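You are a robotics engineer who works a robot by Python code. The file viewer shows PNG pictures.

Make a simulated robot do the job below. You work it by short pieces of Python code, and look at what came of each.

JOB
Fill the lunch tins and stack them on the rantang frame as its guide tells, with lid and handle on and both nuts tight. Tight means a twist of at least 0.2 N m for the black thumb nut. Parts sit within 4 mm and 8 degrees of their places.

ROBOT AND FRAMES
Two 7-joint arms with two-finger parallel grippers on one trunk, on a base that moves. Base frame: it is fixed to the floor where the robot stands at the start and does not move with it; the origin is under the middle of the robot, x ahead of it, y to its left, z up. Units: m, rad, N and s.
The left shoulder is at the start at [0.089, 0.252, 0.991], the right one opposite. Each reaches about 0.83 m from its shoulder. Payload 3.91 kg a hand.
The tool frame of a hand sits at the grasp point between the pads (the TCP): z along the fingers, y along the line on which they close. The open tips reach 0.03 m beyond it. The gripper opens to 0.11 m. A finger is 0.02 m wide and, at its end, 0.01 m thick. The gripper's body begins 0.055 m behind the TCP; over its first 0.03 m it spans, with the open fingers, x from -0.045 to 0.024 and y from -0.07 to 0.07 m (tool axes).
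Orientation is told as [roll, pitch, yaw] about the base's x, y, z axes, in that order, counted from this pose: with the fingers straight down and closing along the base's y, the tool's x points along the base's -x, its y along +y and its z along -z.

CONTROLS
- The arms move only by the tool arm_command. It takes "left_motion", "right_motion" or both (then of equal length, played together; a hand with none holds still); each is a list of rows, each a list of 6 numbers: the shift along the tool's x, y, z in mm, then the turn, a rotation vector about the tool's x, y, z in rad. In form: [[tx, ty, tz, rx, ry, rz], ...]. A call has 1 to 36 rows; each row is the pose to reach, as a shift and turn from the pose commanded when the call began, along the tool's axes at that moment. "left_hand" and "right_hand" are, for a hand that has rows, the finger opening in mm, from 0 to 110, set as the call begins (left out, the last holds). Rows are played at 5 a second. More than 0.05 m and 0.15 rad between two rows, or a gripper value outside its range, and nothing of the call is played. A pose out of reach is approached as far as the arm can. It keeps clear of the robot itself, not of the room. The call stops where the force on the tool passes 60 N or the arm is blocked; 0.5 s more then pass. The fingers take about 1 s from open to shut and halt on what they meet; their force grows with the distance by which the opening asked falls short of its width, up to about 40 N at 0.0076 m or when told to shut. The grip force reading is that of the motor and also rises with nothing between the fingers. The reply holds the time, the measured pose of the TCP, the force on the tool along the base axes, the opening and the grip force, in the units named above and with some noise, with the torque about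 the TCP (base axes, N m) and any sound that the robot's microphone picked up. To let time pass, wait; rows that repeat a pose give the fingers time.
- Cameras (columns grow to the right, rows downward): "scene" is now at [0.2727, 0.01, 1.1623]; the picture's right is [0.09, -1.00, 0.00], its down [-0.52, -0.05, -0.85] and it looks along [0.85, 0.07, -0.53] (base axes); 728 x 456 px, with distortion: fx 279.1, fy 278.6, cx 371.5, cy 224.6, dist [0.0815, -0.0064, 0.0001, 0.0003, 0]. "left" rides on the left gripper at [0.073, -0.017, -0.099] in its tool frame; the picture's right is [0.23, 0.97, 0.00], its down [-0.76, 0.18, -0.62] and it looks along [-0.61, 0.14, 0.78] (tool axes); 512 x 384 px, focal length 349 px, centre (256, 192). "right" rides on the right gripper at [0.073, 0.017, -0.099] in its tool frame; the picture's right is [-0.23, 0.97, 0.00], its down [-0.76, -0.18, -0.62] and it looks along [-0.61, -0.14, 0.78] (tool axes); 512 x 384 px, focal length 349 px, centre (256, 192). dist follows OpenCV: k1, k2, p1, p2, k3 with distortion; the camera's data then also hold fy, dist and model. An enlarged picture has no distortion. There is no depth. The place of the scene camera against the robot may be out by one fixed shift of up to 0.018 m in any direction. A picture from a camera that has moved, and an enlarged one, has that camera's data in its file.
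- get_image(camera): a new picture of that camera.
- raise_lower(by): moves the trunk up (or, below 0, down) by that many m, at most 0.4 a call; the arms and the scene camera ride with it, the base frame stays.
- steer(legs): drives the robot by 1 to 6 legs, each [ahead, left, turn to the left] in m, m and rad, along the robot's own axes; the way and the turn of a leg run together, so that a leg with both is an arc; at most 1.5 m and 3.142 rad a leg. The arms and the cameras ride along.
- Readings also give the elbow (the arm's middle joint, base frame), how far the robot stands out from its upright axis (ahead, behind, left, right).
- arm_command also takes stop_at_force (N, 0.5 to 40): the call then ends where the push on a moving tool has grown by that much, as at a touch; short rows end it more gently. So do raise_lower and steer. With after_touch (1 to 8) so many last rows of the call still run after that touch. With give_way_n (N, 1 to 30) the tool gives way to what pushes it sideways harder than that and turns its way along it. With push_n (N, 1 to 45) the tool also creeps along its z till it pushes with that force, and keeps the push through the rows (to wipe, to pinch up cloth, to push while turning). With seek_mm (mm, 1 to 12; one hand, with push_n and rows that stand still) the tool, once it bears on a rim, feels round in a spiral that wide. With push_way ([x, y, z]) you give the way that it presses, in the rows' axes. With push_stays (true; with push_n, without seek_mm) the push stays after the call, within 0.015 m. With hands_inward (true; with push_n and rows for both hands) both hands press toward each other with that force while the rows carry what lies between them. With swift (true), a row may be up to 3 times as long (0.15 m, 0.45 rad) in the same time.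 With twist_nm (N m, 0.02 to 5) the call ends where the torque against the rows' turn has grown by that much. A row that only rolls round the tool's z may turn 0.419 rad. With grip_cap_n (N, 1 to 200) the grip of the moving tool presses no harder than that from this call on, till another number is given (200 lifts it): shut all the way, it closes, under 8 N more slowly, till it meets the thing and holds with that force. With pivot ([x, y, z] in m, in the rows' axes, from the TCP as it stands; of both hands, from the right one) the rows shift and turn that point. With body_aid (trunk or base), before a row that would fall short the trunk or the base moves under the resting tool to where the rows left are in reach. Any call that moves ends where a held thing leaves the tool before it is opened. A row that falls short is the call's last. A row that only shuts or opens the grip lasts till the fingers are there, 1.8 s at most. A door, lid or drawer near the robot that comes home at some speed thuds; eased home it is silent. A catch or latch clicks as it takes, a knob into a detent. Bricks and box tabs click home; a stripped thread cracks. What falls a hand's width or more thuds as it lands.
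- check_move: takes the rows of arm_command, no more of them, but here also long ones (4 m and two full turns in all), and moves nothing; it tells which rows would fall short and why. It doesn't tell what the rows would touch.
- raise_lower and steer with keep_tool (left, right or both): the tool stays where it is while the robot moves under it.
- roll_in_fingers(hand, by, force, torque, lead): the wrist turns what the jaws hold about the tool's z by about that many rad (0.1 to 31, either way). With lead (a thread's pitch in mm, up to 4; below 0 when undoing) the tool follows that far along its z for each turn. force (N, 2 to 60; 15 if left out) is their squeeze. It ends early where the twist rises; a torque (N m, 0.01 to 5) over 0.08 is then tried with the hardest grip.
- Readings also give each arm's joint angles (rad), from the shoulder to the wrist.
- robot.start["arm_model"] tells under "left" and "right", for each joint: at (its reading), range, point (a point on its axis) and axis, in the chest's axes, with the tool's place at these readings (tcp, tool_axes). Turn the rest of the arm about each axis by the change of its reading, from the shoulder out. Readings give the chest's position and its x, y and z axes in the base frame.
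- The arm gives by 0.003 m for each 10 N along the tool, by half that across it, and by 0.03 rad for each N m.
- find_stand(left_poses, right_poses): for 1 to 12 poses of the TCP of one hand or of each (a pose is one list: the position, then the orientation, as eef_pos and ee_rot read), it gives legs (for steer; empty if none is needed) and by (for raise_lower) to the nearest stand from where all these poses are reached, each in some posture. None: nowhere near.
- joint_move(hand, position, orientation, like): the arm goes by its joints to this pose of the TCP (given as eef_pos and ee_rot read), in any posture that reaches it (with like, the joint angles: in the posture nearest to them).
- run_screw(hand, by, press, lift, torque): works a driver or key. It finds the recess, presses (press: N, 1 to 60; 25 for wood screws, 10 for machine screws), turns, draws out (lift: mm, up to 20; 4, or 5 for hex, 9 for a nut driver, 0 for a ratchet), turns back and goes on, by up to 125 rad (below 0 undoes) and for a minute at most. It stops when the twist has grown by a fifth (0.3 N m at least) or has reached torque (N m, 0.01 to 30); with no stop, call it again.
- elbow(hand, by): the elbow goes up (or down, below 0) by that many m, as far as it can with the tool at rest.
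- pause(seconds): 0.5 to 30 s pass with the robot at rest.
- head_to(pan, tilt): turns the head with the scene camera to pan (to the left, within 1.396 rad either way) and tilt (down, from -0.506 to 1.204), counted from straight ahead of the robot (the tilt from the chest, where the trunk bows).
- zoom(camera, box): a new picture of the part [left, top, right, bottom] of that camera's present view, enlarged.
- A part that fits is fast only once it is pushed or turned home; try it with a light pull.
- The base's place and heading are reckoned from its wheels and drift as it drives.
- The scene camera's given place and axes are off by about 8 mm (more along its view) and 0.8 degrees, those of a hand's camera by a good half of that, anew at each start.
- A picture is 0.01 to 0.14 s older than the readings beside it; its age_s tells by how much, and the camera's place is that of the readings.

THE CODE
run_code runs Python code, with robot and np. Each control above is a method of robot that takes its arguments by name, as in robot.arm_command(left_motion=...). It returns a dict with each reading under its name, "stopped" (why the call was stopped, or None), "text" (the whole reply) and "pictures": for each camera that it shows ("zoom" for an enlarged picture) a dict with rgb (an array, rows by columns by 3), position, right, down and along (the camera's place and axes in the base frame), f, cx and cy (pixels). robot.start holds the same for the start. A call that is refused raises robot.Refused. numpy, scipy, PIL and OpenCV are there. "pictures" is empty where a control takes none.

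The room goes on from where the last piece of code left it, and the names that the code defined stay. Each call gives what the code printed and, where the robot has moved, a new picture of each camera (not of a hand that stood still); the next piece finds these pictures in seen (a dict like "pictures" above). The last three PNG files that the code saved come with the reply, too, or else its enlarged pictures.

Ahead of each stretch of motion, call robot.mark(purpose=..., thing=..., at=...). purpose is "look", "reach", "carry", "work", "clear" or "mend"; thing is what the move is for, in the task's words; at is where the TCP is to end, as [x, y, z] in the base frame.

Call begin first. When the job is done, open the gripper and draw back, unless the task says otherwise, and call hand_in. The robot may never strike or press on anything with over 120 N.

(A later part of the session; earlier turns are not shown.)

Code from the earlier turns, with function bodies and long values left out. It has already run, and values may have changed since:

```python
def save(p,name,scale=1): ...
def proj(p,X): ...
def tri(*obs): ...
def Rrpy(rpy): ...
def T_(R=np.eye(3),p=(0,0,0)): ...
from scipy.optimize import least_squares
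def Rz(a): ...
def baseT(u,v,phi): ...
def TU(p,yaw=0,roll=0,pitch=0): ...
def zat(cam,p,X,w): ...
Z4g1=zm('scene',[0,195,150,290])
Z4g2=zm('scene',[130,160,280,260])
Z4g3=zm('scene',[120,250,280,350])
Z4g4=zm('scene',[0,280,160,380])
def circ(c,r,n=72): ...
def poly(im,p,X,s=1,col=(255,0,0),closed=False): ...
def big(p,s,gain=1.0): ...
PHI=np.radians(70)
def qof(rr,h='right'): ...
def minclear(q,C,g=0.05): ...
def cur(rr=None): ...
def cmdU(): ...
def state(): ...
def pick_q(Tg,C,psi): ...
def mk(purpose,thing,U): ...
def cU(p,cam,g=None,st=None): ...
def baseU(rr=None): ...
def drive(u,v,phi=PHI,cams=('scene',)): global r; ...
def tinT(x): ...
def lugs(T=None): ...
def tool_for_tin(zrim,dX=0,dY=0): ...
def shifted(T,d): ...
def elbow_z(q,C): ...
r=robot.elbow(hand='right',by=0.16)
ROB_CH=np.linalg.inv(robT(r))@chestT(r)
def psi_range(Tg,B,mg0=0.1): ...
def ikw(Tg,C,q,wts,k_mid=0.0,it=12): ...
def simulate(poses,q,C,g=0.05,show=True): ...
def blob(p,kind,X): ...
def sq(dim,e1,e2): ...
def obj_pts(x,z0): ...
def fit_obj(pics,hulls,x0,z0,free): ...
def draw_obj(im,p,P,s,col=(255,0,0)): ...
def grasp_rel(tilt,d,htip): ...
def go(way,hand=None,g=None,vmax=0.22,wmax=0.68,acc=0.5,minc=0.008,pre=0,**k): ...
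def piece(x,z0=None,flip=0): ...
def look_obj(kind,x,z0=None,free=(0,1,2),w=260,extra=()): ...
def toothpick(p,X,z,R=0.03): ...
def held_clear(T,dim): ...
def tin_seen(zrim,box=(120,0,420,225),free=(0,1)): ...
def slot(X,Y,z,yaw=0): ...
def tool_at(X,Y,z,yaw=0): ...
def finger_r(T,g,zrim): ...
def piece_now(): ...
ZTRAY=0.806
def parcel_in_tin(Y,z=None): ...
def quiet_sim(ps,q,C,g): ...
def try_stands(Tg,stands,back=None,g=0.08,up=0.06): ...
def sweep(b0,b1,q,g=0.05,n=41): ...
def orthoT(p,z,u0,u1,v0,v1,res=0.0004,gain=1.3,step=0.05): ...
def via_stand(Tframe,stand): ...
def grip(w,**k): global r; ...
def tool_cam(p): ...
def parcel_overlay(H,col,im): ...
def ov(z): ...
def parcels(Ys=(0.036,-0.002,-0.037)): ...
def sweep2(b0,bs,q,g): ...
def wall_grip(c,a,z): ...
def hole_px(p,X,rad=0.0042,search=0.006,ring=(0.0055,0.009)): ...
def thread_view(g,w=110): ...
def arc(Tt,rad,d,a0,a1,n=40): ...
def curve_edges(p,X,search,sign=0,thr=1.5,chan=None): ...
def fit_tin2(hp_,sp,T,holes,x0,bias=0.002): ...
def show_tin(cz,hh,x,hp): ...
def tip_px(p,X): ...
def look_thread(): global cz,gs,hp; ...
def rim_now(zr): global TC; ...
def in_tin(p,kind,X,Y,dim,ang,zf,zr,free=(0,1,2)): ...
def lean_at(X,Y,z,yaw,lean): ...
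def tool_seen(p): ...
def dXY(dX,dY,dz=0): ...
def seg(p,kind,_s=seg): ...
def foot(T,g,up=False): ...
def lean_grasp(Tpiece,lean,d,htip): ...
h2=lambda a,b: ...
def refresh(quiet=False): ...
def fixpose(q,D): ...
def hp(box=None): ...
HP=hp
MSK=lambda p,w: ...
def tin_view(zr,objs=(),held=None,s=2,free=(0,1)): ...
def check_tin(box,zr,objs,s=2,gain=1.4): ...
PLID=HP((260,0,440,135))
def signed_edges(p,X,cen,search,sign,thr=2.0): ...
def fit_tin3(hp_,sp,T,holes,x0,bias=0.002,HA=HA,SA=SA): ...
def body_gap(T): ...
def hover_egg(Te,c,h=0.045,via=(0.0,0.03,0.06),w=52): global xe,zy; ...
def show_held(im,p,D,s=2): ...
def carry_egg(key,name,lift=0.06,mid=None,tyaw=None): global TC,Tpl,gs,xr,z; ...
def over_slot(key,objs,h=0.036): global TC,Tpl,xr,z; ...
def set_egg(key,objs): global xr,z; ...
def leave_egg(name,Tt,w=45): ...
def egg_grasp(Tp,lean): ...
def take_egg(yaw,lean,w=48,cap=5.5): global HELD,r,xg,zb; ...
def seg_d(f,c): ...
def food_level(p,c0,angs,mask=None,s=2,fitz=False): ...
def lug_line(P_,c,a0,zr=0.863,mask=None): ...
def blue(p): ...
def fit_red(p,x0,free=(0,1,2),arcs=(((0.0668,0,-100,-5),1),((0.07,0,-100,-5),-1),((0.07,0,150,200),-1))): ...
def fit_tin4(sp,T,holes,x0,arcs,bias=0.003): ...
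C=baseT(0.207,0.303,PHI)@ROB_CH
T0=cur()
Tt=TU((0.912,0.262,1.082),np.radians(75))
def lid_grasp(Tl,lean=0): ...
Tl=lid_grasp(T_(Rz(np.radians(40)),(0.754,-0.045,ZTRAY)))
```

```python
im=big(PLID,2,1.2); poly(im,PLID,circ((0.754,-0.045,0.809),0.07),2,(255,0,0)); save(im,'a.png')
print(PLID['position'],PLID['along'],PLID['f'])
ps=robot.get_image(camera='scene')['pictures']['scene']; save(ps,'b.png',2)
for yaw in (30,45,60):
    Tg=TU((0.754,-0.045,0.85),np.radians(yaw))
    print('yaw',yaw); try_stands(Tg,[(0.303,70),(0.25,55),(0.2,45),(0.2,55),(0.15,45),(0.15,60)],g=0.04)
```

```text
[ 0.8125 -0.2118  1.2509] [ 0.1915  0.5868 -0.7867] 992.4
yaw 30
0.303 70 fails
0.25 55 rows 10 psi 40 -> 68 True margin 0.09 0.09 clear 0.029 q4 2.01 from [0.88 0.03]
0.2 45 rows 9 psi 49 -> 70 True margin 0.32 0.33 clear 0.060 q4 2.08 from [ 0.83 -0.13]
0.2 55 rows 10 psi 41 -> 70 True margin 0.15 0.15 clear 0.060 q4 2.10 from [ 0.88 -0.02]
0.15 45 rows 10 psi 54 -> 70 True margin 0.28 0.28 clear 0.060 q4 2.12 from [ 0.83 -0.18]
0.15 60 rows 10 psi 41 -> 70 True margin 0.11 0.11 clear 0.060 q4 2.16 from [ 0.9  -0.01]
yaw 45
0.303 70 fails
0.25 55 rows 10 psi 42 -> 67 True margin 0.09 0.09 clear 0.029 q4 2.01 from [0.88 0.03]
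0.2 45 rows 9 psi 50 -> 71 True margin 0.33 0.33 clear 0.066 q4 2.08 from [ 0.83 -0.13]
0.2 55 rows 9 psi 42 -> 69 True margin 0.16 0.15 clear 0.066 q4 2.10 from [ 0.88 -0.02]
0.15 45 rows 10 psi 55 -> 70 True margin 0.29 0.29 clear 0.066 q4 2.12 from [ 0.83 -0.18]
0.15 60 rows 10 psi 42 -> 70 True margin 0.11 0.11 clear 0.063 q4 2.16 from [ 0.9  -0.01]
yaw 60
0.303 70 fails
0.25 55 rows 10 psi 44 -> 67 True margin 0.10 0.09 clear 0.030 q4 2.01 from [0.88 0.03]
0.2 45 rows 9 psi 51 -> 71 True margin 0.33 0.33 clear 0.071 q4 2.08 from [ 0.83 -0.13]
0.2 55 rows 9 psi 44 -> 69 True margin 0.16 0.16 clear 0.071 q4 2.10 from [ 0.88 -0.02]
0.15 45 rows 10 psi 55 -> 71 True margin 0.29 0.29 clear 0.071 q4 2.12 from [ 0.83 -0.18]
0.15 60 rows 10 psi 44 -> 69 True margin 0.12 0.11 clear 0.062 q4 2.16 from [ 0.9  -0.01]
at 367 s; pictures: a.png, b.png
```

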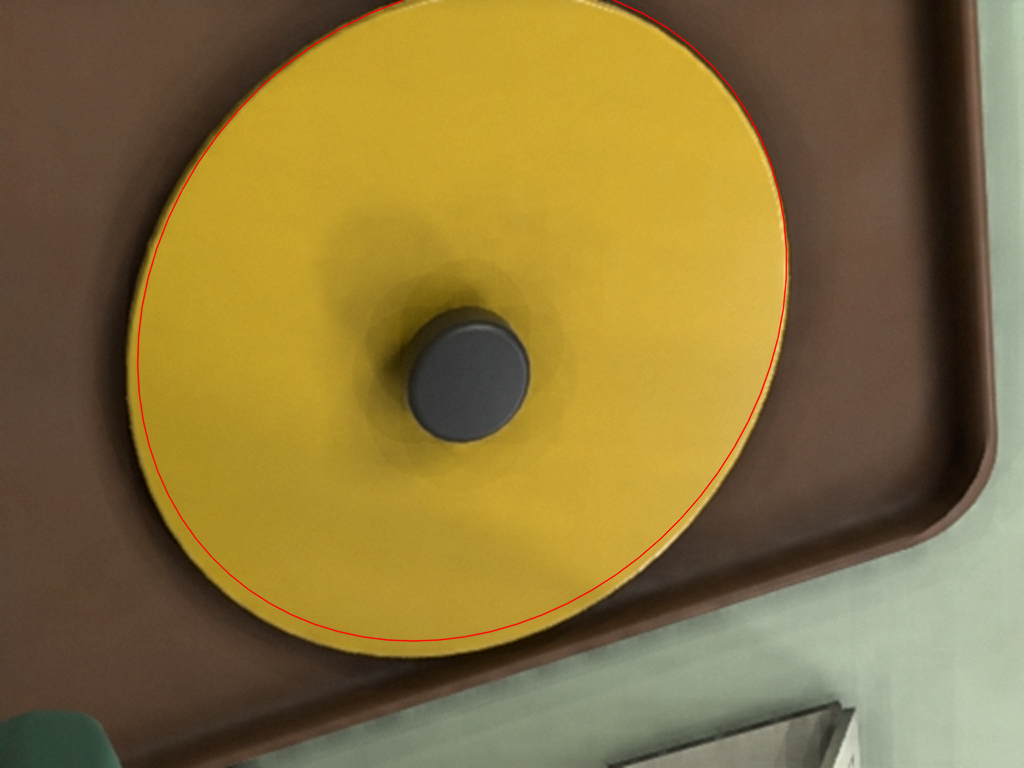

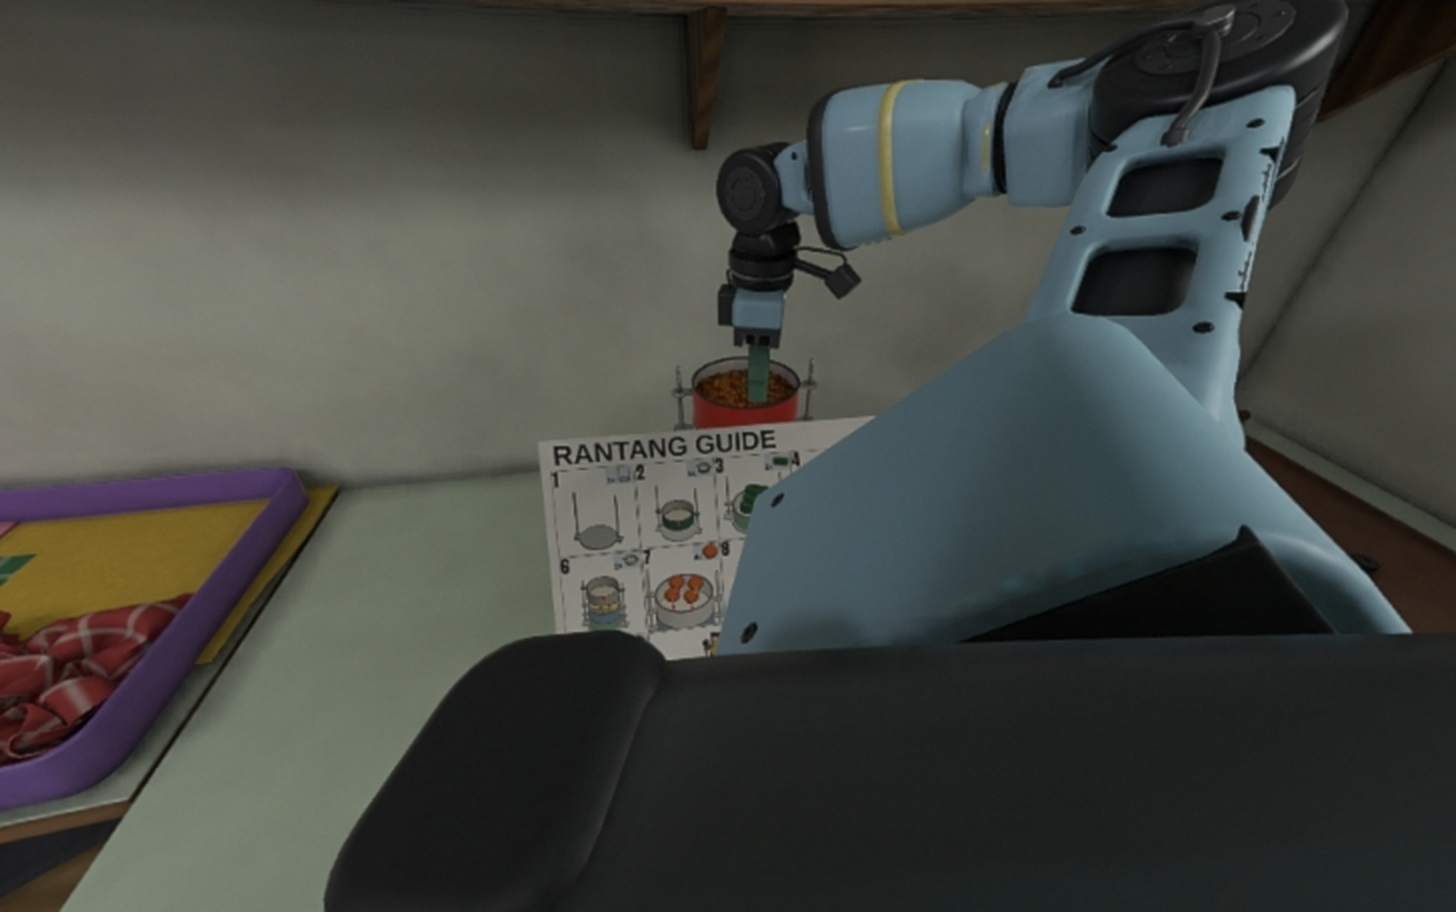

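```python
sweep(baseU(),(0.205,0.2,np.radians(45)),qof(r),0.016)
mk('reach','yellow lid',(0.754,-0.045,0.852))
gs=drive(0.205,0.2,np.radians(45))
pS=cU(robot.get_image(camera='scene')['pictures']['scene'],'scene',gs['scene'])
im=big(pS,2,1.2); poly(im,pS,circ((0.754,-0.045,0.809),0.07),2,(255,0,0)); save(im,'a.png')
PL1=HP(); im=big(PL1,2,1.2); poly(im,PL1,circ((0.754,-0.045,0.809),0.07),2,(255,0,0)); save(im,'b.png')
```

```text
sweep worst ('guide', 0.039, 'hand') [0.892 0.058 1.081] max base u 0.213 tool end [ 0.827 -0.134  1.081]
leg [-0.0896 -0.0511 -0.4342]
t 369.2 stopped None | tcp [0.8281, 0.0648, 1.0829] [0.002, -0.004, 1.093] F [0.5, -0.3, -0.1] Tq [0.02, 0.0, 0.02] grip 0.0159 0.1 q [1.115, 2.215, -1.059, 1.742, 2.0, -1.326, -0.485] base [0.1434, 0.2543, 1.01]
scene S138 card matches 80
rms 0.46 n 80 bad []
('st', 33) [ 3.7 -5.4 73.7] +- [0.7 0.8 1.1]
  base [0.1987 0.2093 0.7837]
  U tcp [ 0.8235 -0.129   1.0829] rpy [ 0.002 -0.004  0.867] psi 64 clear ('shelf', 0.091, 'wrist')
at 369 s; pictures: scene, right, left, a.png, b.png
```

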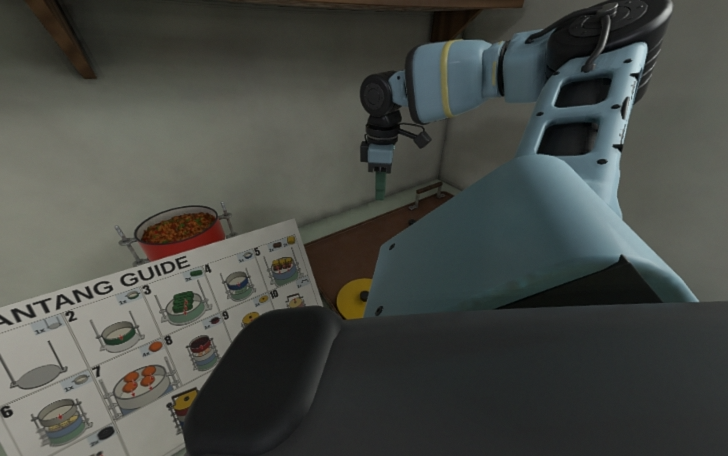

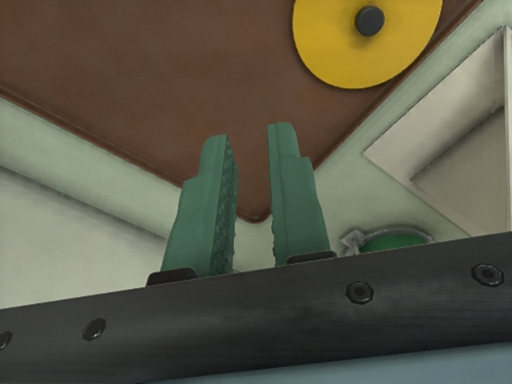

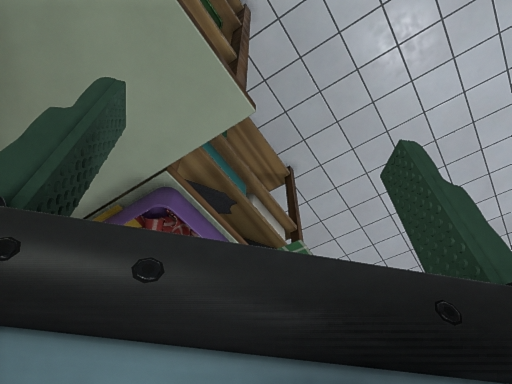

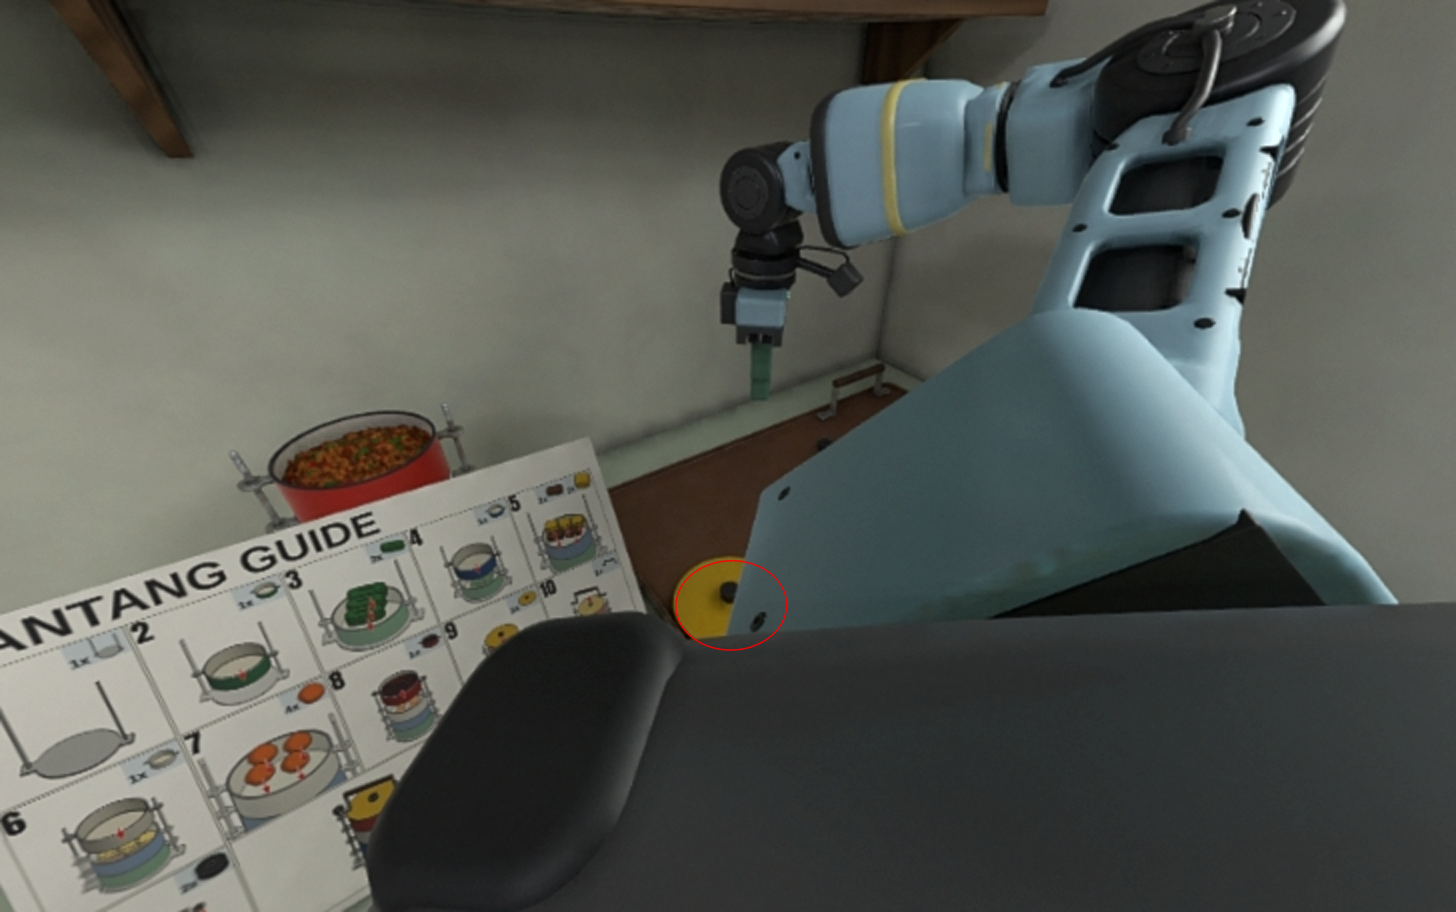

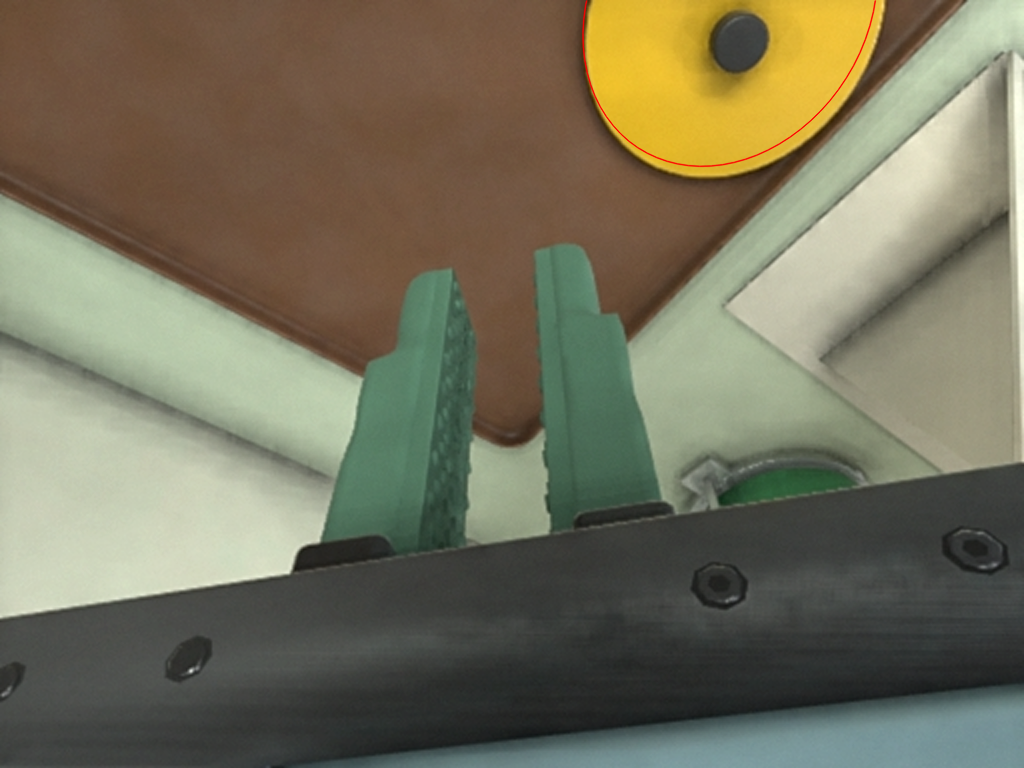

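```python
ZL1=HP([280,0,460,135]); 
ZLS=cU(zat('scene',pS,(0.754,-0.045,0.815),121),'scene',gs['scene'])
def yedges(p,c,rr,se):
    a=np.asarray(p['rgb']).astype(np.float32); y=np.clip((a[...,0]+a[...,1])/2-a[...,2],0,255); q=dict(p); q['rgb']=np.dstack([y]*3).astype(np.uint8)
    return signed_edges(q,circ(c,rr,121),np.array(c),se,-1,6)
def fit_lid(pics,x0,free=(0,1,2,3),ses=(14,6,3)):
    x=np.array(x0,float); free=list(free)
    for se in ses:
        E=[yedges(p,x[:3],x[3],se) for p in pics]
        def f(y):
            z=x.copy(); z[free]=y
            return np.concatenate([np.array([(proj(p,circ(z[:3],z[3],121))[i]-q)@n for i,q,n in ed])*np.linalg.norm(z[:3]-p['position'])/p['f']*1000 for p,ed in zip(pics,E) if ed])
        s=least_squares(f,x[free],loss='cauchy',f_scale=0.5,x_scale=0.001); x[free]=s.x
    print('lid',x.round(4),np.median(np.abs(s.fun)).round(2),[len(e) for e in E]); return x
xl=fit_lid([ZL1],(0.752,-0.042,0.81,0.0715),free=(0,1,3))
xl0=fit_lid([PLID],(0.752,-0.042,0.81,0.0715),free=(0,1,3))
im=big(ZL1,2,1.0); poly(im,ZL1,circ(xl[:3],xl[3]),2,(255,0,0)); 
for z_ in(0.826,0.833): poly(im,ZL1,circ((xl[0],xl[1],z_),0.013),2,(0,255,255))
save(im,'a.png')
im=big(ZLS,2,1.5); poly(im,ZLS,circ(xl[:3],xl[3]),2,(255,0,0)); 
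for z_ in(0.826,0.833): poly(im,ZLS,circ((xl[0],xl[1],z_),0.013),2,(0,255,255))
save(im,'b.png')
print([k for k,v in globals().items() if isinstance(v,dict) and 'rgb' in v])
```

```text
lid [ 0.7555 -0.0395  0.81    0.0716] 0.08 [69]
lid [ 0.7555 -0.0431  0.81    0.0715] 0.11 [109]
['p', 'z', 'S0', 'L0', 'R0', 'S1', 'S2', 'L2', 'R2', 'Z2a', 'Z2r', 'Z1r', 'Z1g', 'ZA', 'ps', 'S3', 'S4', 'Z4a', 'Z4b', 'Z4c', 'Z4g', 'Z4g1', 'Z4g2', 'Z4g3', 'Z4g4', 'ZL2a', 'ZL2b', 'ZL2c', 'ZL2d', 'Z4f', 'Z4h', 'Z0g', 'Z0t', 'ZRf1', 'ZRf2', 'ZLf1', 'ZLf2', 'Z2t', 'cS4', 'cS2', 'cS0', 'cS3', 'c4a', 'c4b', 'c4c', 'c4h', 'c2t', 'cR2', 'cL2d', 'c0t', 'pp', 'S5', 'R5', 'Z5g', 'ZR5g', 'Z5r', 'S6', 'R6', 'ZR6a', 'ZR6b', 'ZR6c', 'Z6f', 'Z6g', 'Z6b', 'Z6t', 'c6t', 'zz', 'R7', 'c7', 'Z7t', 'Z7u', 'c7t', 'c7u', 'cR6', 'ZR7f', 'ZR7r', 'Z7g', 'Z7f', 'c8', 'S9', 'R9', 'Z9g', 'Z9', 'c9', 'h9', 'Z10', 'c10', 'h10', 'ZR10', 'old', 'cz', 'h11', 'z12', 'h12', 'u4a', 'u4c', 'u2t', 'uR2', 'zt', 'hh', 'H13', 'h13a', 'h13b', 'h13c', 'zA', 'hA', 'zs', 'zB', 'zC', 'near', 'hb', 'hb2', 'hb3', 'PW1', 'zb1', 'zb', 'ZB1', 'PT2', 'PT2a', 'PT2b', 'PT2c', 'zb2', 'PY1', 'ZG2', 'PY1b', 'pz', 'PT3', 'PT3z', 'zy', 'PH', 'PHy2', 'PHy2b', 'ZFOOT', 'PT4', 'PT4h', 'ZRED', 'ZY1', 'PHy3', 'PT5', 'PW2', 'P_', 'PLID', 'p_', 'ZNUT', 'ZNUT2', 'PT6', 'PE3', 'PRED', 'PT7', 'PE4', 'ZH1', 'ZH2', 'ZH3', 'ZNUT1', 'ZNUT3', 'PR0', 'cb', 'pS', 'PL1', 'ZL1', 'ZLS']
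at 369 s; pictures: a.png, b.png
```

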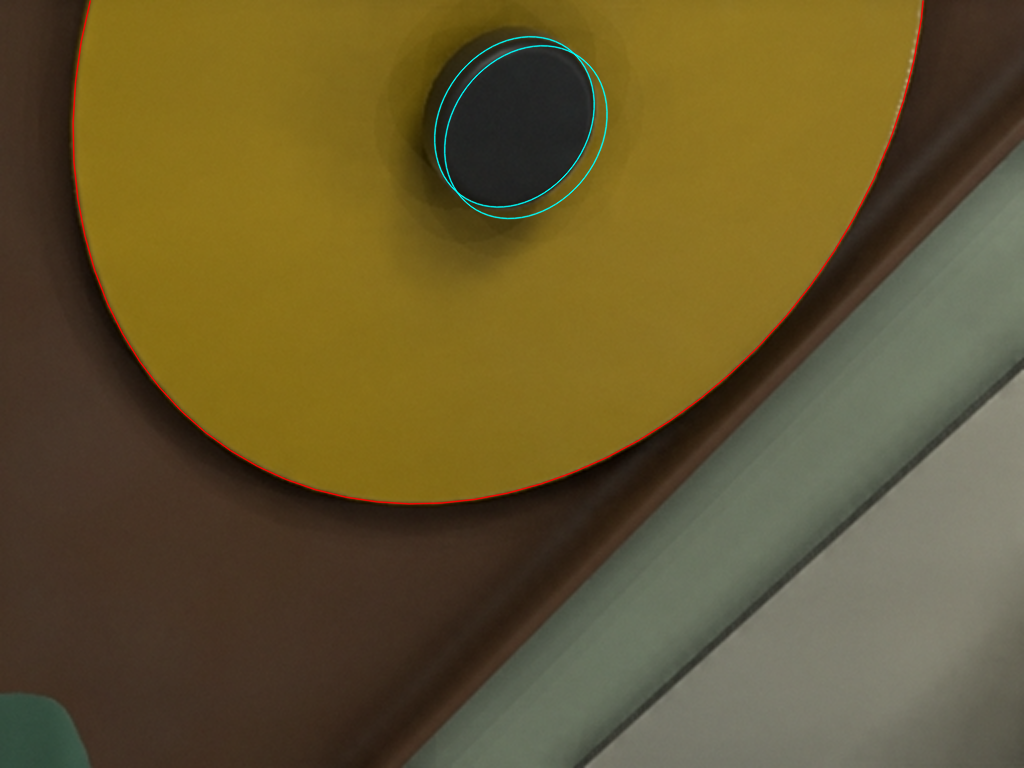

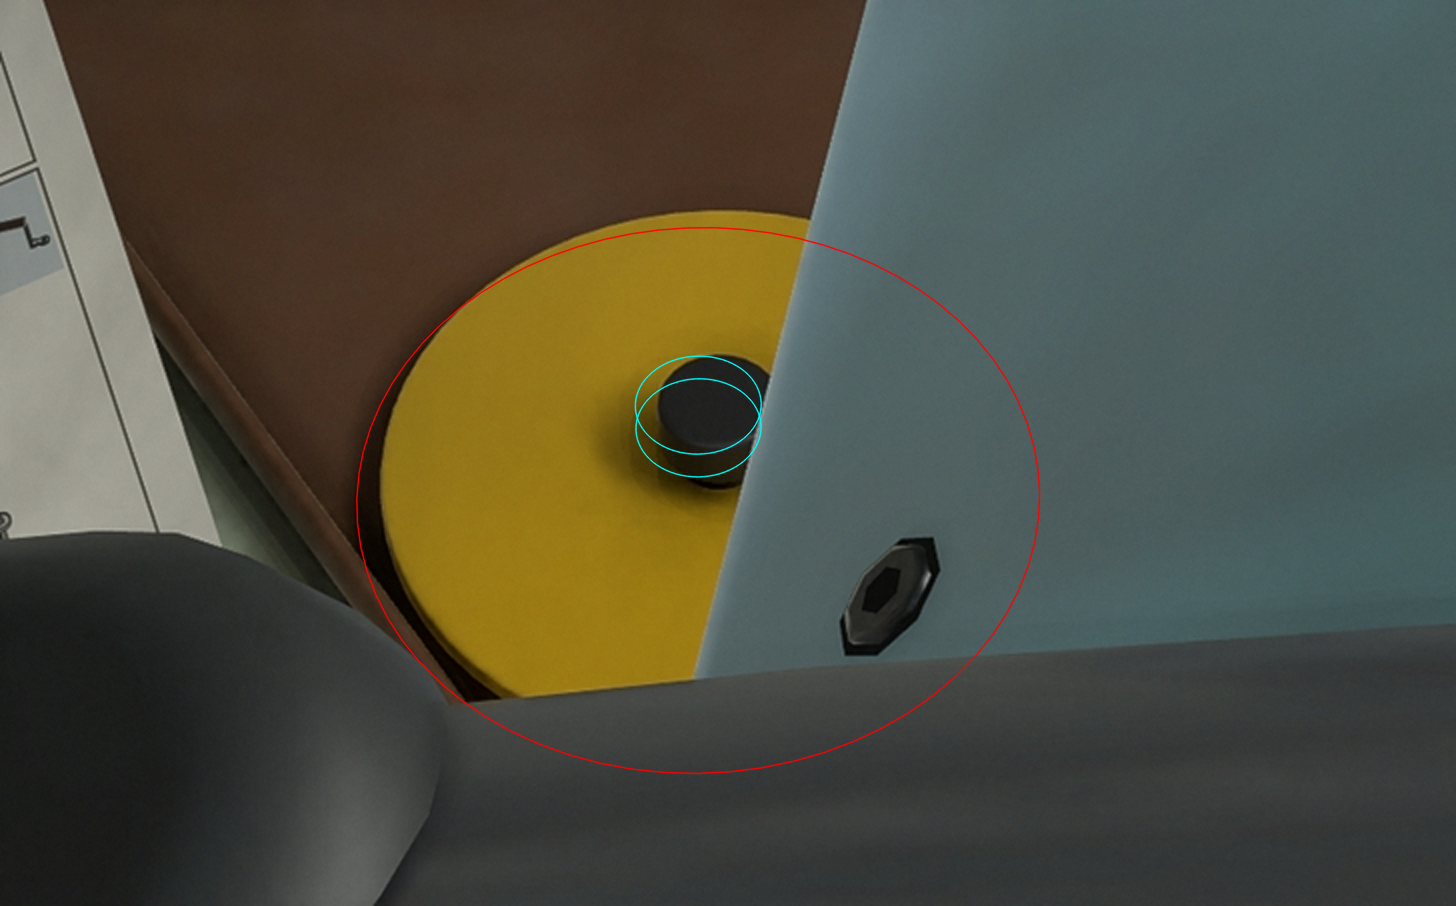

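```python
xl=fit_lid([ZL1,ZLS],(0.756,-0.044,0.816,0.070),ses=(10,5,3))
xl2=fit_lid([ZL1,ZLS,PLID],xl,ses=(8,5,3))
print(tri((ZL1,*h2(519,124)),(ZLS,*h2(716,401))))
im=big(ZL1,2,1.6); poly(im,ZL1,circ(xl[:3],xl[3]),2,(255,0,0)); 
for z_ in(xl[2],0.833): poly(im,ZL1,circ((xl[0],xl[1],z_),0.012),2,(0,255,255))
save(im,'a.png')
im=big(ZLS,2,2); poly(im,ZLS,circ(xl[:3],xl[3]),2,(255,0,0)); 
for z_ in(xl[2],0.833): poly(im,ZLS,circ((xl[0],xl[1],z_),0.012),2,(0,255,255))
save(im,'b.png')
save(np.vstack([np.hstack([np.asarray(Z4g1['rgb']),np.asarray(Z4g2['rgb'])]),np.hstack([np.asarray(Z4g3['rgb']),np.asarray(Z4g4['rgb'])])]),'c.png')
```

```text
lid [ 0.7536 -0.0434  0.8162  0.0704] 0.15 [21, 56]
lid [ 0.7558 -0.0445  0.8133  0.0708] 0.22 [9, 56, 109]
(array([ 0.7545, -0.0423,  0.8336]), array([0.0009, 0.0009]))
at 369 s; pictures: a.png, b.png, c.png
```

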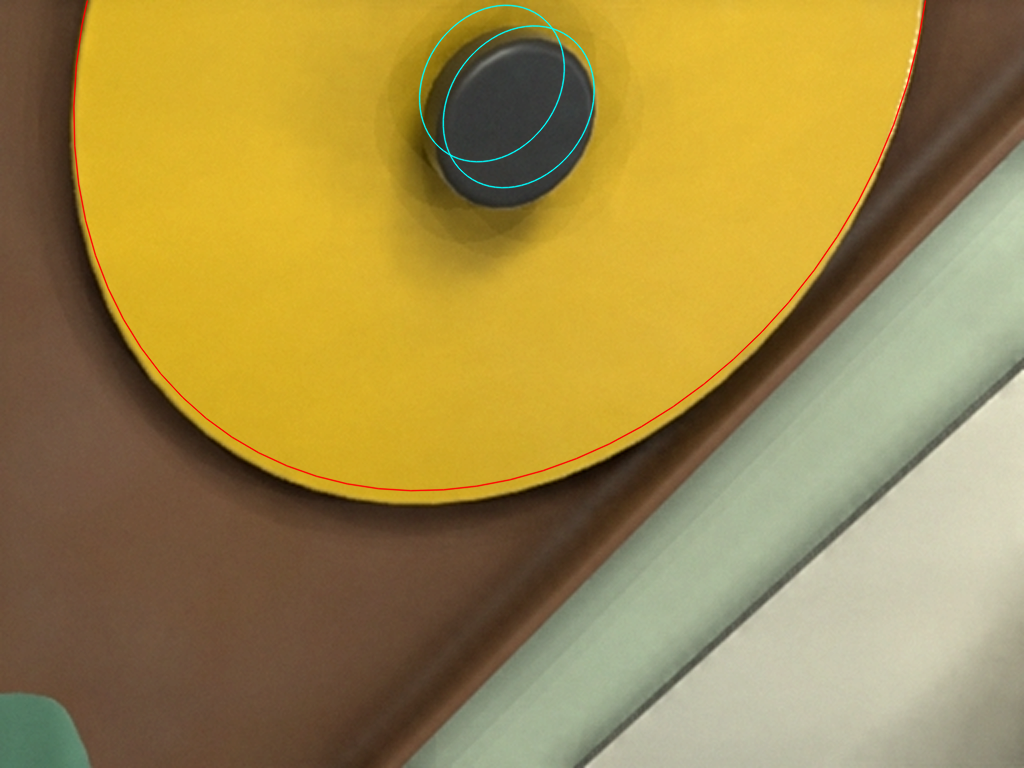

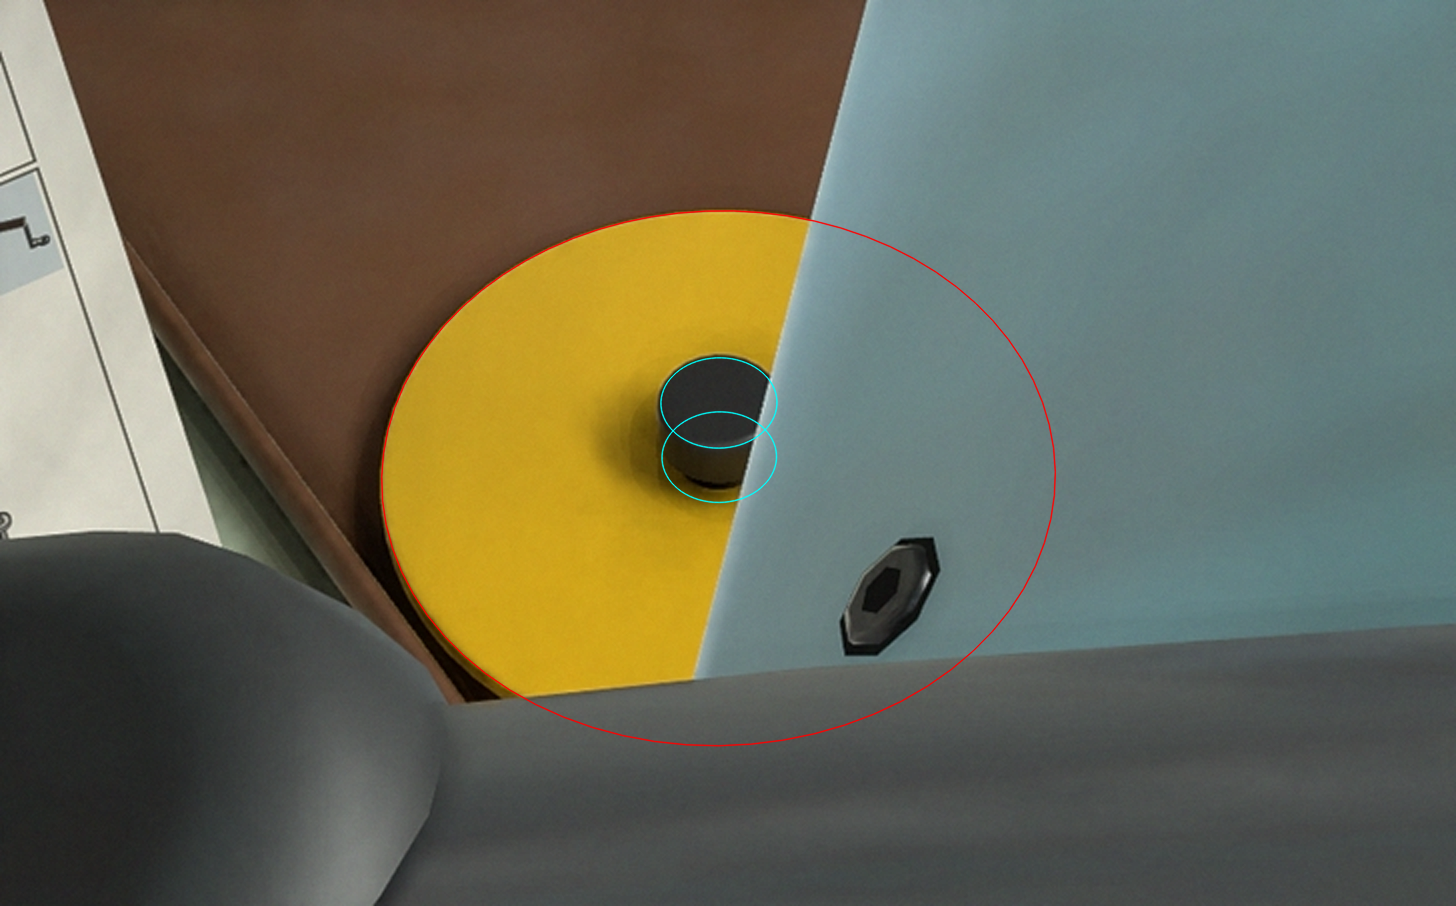

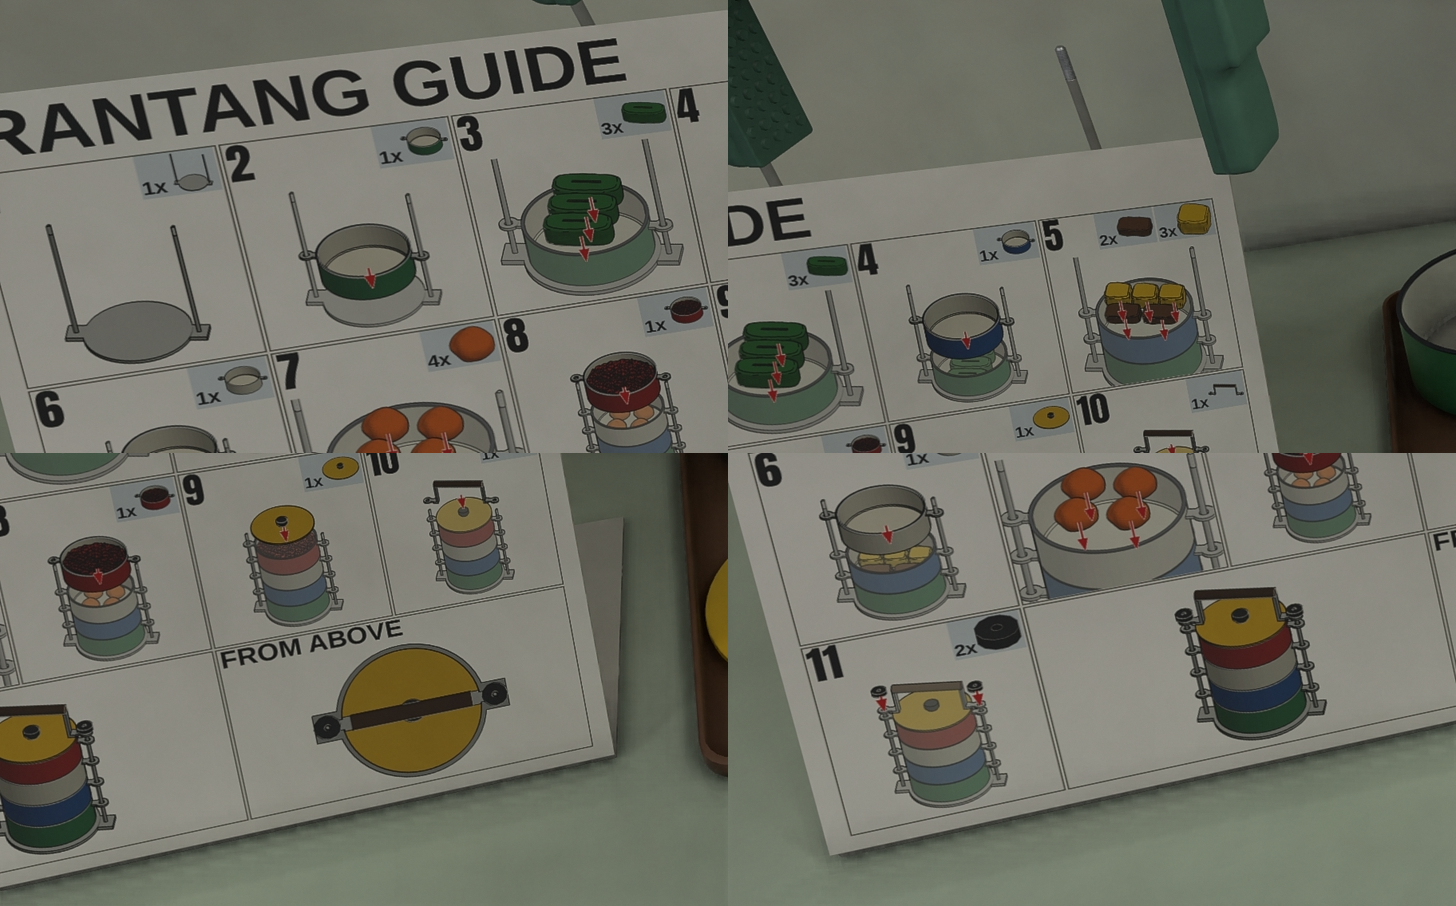

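```python
yawL=np.radians(48)
Tg=TU((0.7545,-0.0425,0.849),yawL)
mk('reach','yellow lid',Tg)
go([shifted(Tg,[0.004,-0.005,0.09]),shifted(Tg,[0,0,0.030])],hand=42,grip_cap_n=30)
PL2=HP(); im=big(PL2,2,1.0); poly(im,PL2,circ((0.7545,-0.0425,0.815),0.0705),2,(255,0,0)); poly(im,PL2,circ((0.7545,-0.0425,0.833),0.0125),2,(0,255,255)); save(im,'a.png')
```

```text
plan 8 rows, worst ('guide', 0.068, 'hand') psi 52 
t 371.1 stopped None | tcp [0.7408, 0.1337, 0.8786] [-0.002, -0.001, 1.061] F [-0.1, -0.7, 0.6] Tq [-0.02, 0.03, -0.01] grip 0.0415 0.1 q [0.948, 1.979, -1.354, 2.075, 1.552, -0.787, 0.098] base [0.1434, 0.2542, 1.01]
   > right joints allow a turn about the tool's z of: [2.793, -2.967]
  U tcp [ 0.7538 -0.0422  0.8786] rpy [-0.002 -0.001  0.835] psi 49 clear ('guide', 0.067, 'hand')
at 371 s; pictures: scene, right, a.png
```

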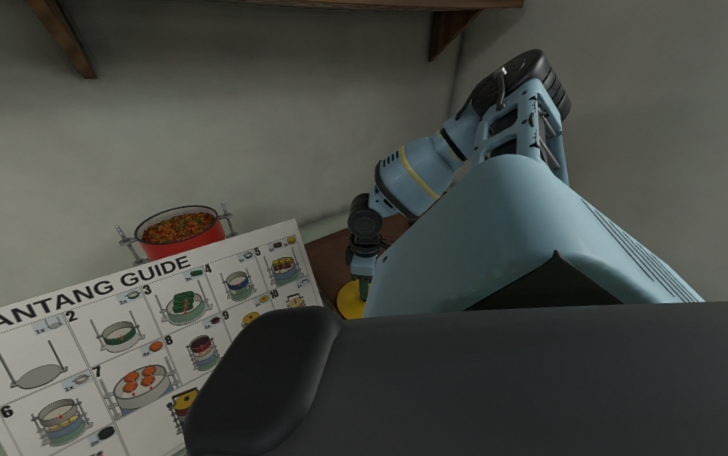

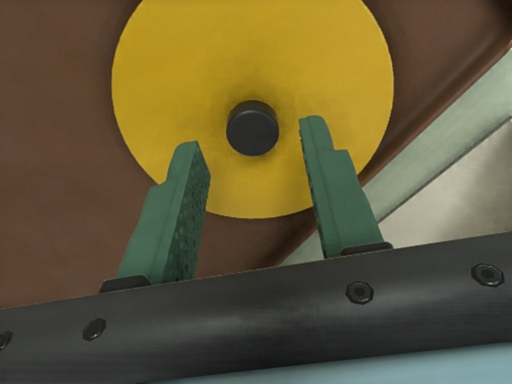

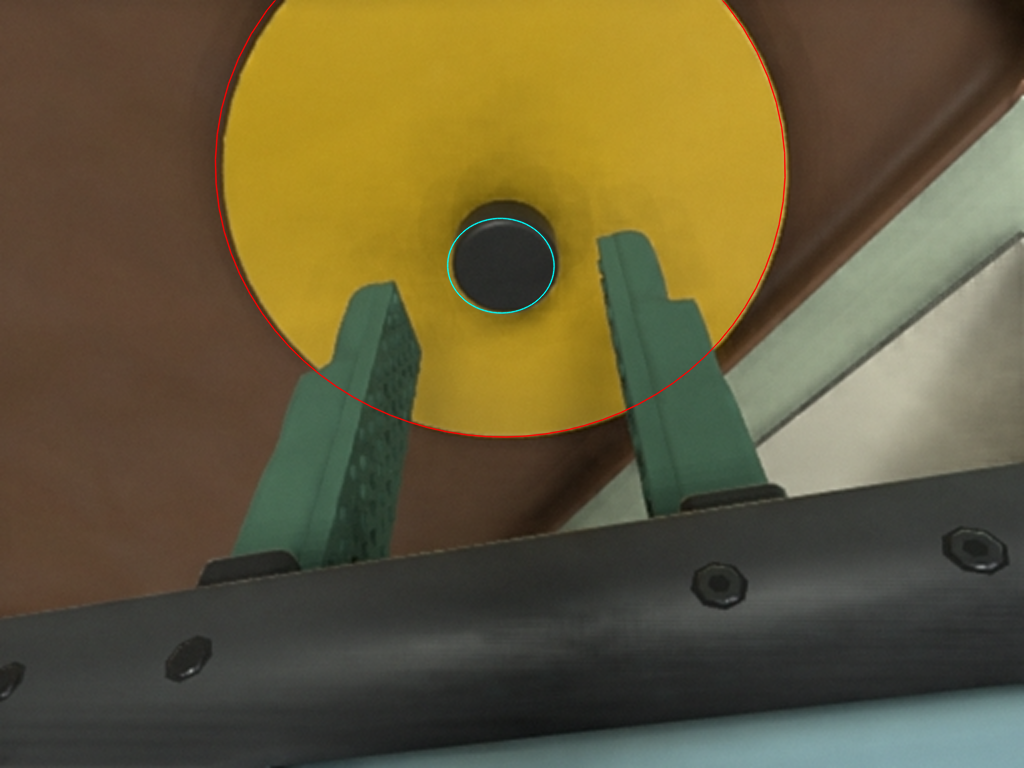

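```python
xl=fit_lid([PL2],(0.754,-0.0415,0.815,0.070),free=(0,1,2),ses=(8,4,2.5))
xl_=fit_lid([PL2],(0.754,-0.0415,0.815,0.070),free=(0,1,3),ses=(8,4,2.5))
ZK=HP([210,95,296,160])
im=big(ZK,2,1.8); 
for z_ in (0.833,0.823): poly(im,ZK,circ((xl[0],xl[1],z_),0.0125),2,(0,255,255))
save(im,'a.png'); print(cur()[:3,3])
```

```text
lid [ 0.7541 -0.0413  0.815   0.07  ] 0.06 [75]
lid [ 0.7541 -0.0413  0.815   0.07  ] 0.12 [75]
[ 0.7538 -0.0422  0.8786]
at 371 s; pictures: a.png
```

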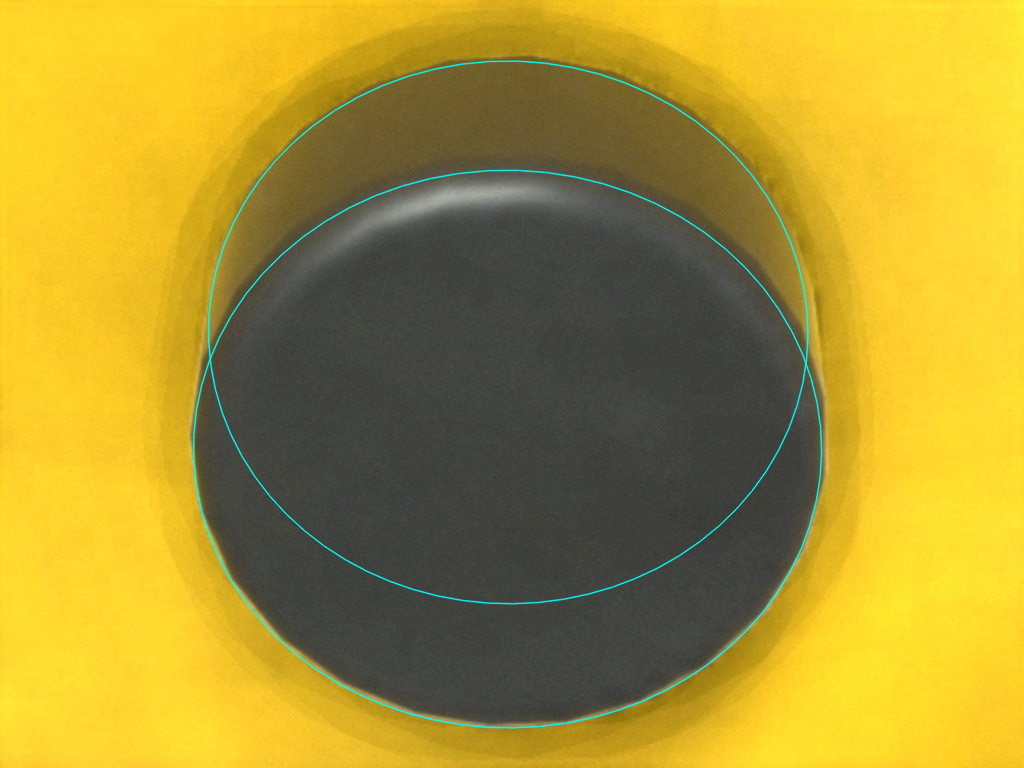

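```python
T=cur(); Tg=shifted(T,[0.7541-T[0,3],-0.0413-T[1,3],0.849-T[2,3]])
go([Tg],vmax=0.08)
grip(0,grip_cap_n=30)
state()
PL3=HP(); xl=fit_lid([PL3],(0.7541,-0.0413,0.815,0.070),free=(0,1,2),ses=(8,4,2.5))
LIDH=np.linalg.inv(cur())@T_(p=xl[:3]); print(LIDH[:3,3])
im=big(PL3,2,1.0); poly(im,PL3,circ(xl[:3],0.07),2,(255,0,0)); poly(im,PL3,circ(xl[:3]+[0,0,0.018],0.0125),2,(0,255,255)); save(im,'a.png')
```

```text
plan 3 rows, worst ('guide', 0.063, 'hand') psi 47 
t 372.1 stopped None | tcp [0.7398, 0.1344, 0.8488] [-0.001, -0.003, 1.064] F [0.1, 0.5, 0.6] Tq [0.01, -0.02, 0.0] grip 0.0415 0.0 q [0.918, 1.911, -1.388, 2.035, 1.485, -0.737, 0.145] base [0.1434, 0.2542, 1.01]
   > right joints allow a turn about the tool's z of: [2.793, -3.142]
  U tcp [ 0.753  -0.0413  0.8488] rpy [-0.001 -0.003  0.838] psi 47 clear ('guide', 0.063, 'hand')
t 373.1 stopped None | tcp [0.7399, 0.1343, 0.8488] [-0.001, -0.003, 1.064] F [0.9, -0.7, 0.3] Tq [-0.01, 0.01, -0.03] grip 0.0249 27.8 q [0.918, 1.911, -1.388, 2.035, 1.485, -0.737, 0.145] base [0.1434, 0.2542, 1.01]
   > right joints allow a turn about the tool's z of: [2.793, -3.142]
  U tcp [ 0.7531 -0.0415  0.8488] rpy [-0.001 -0.003  0.838] psi 47 clear ('guide', 0.063, 'hand')
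lid [ 0.7526 -0.0407  0.8146  0.07  ] 0.1 [77]
[-0.0001  0.0009  0.0342]
at 373 s; pictures: scene, right, a.png
```

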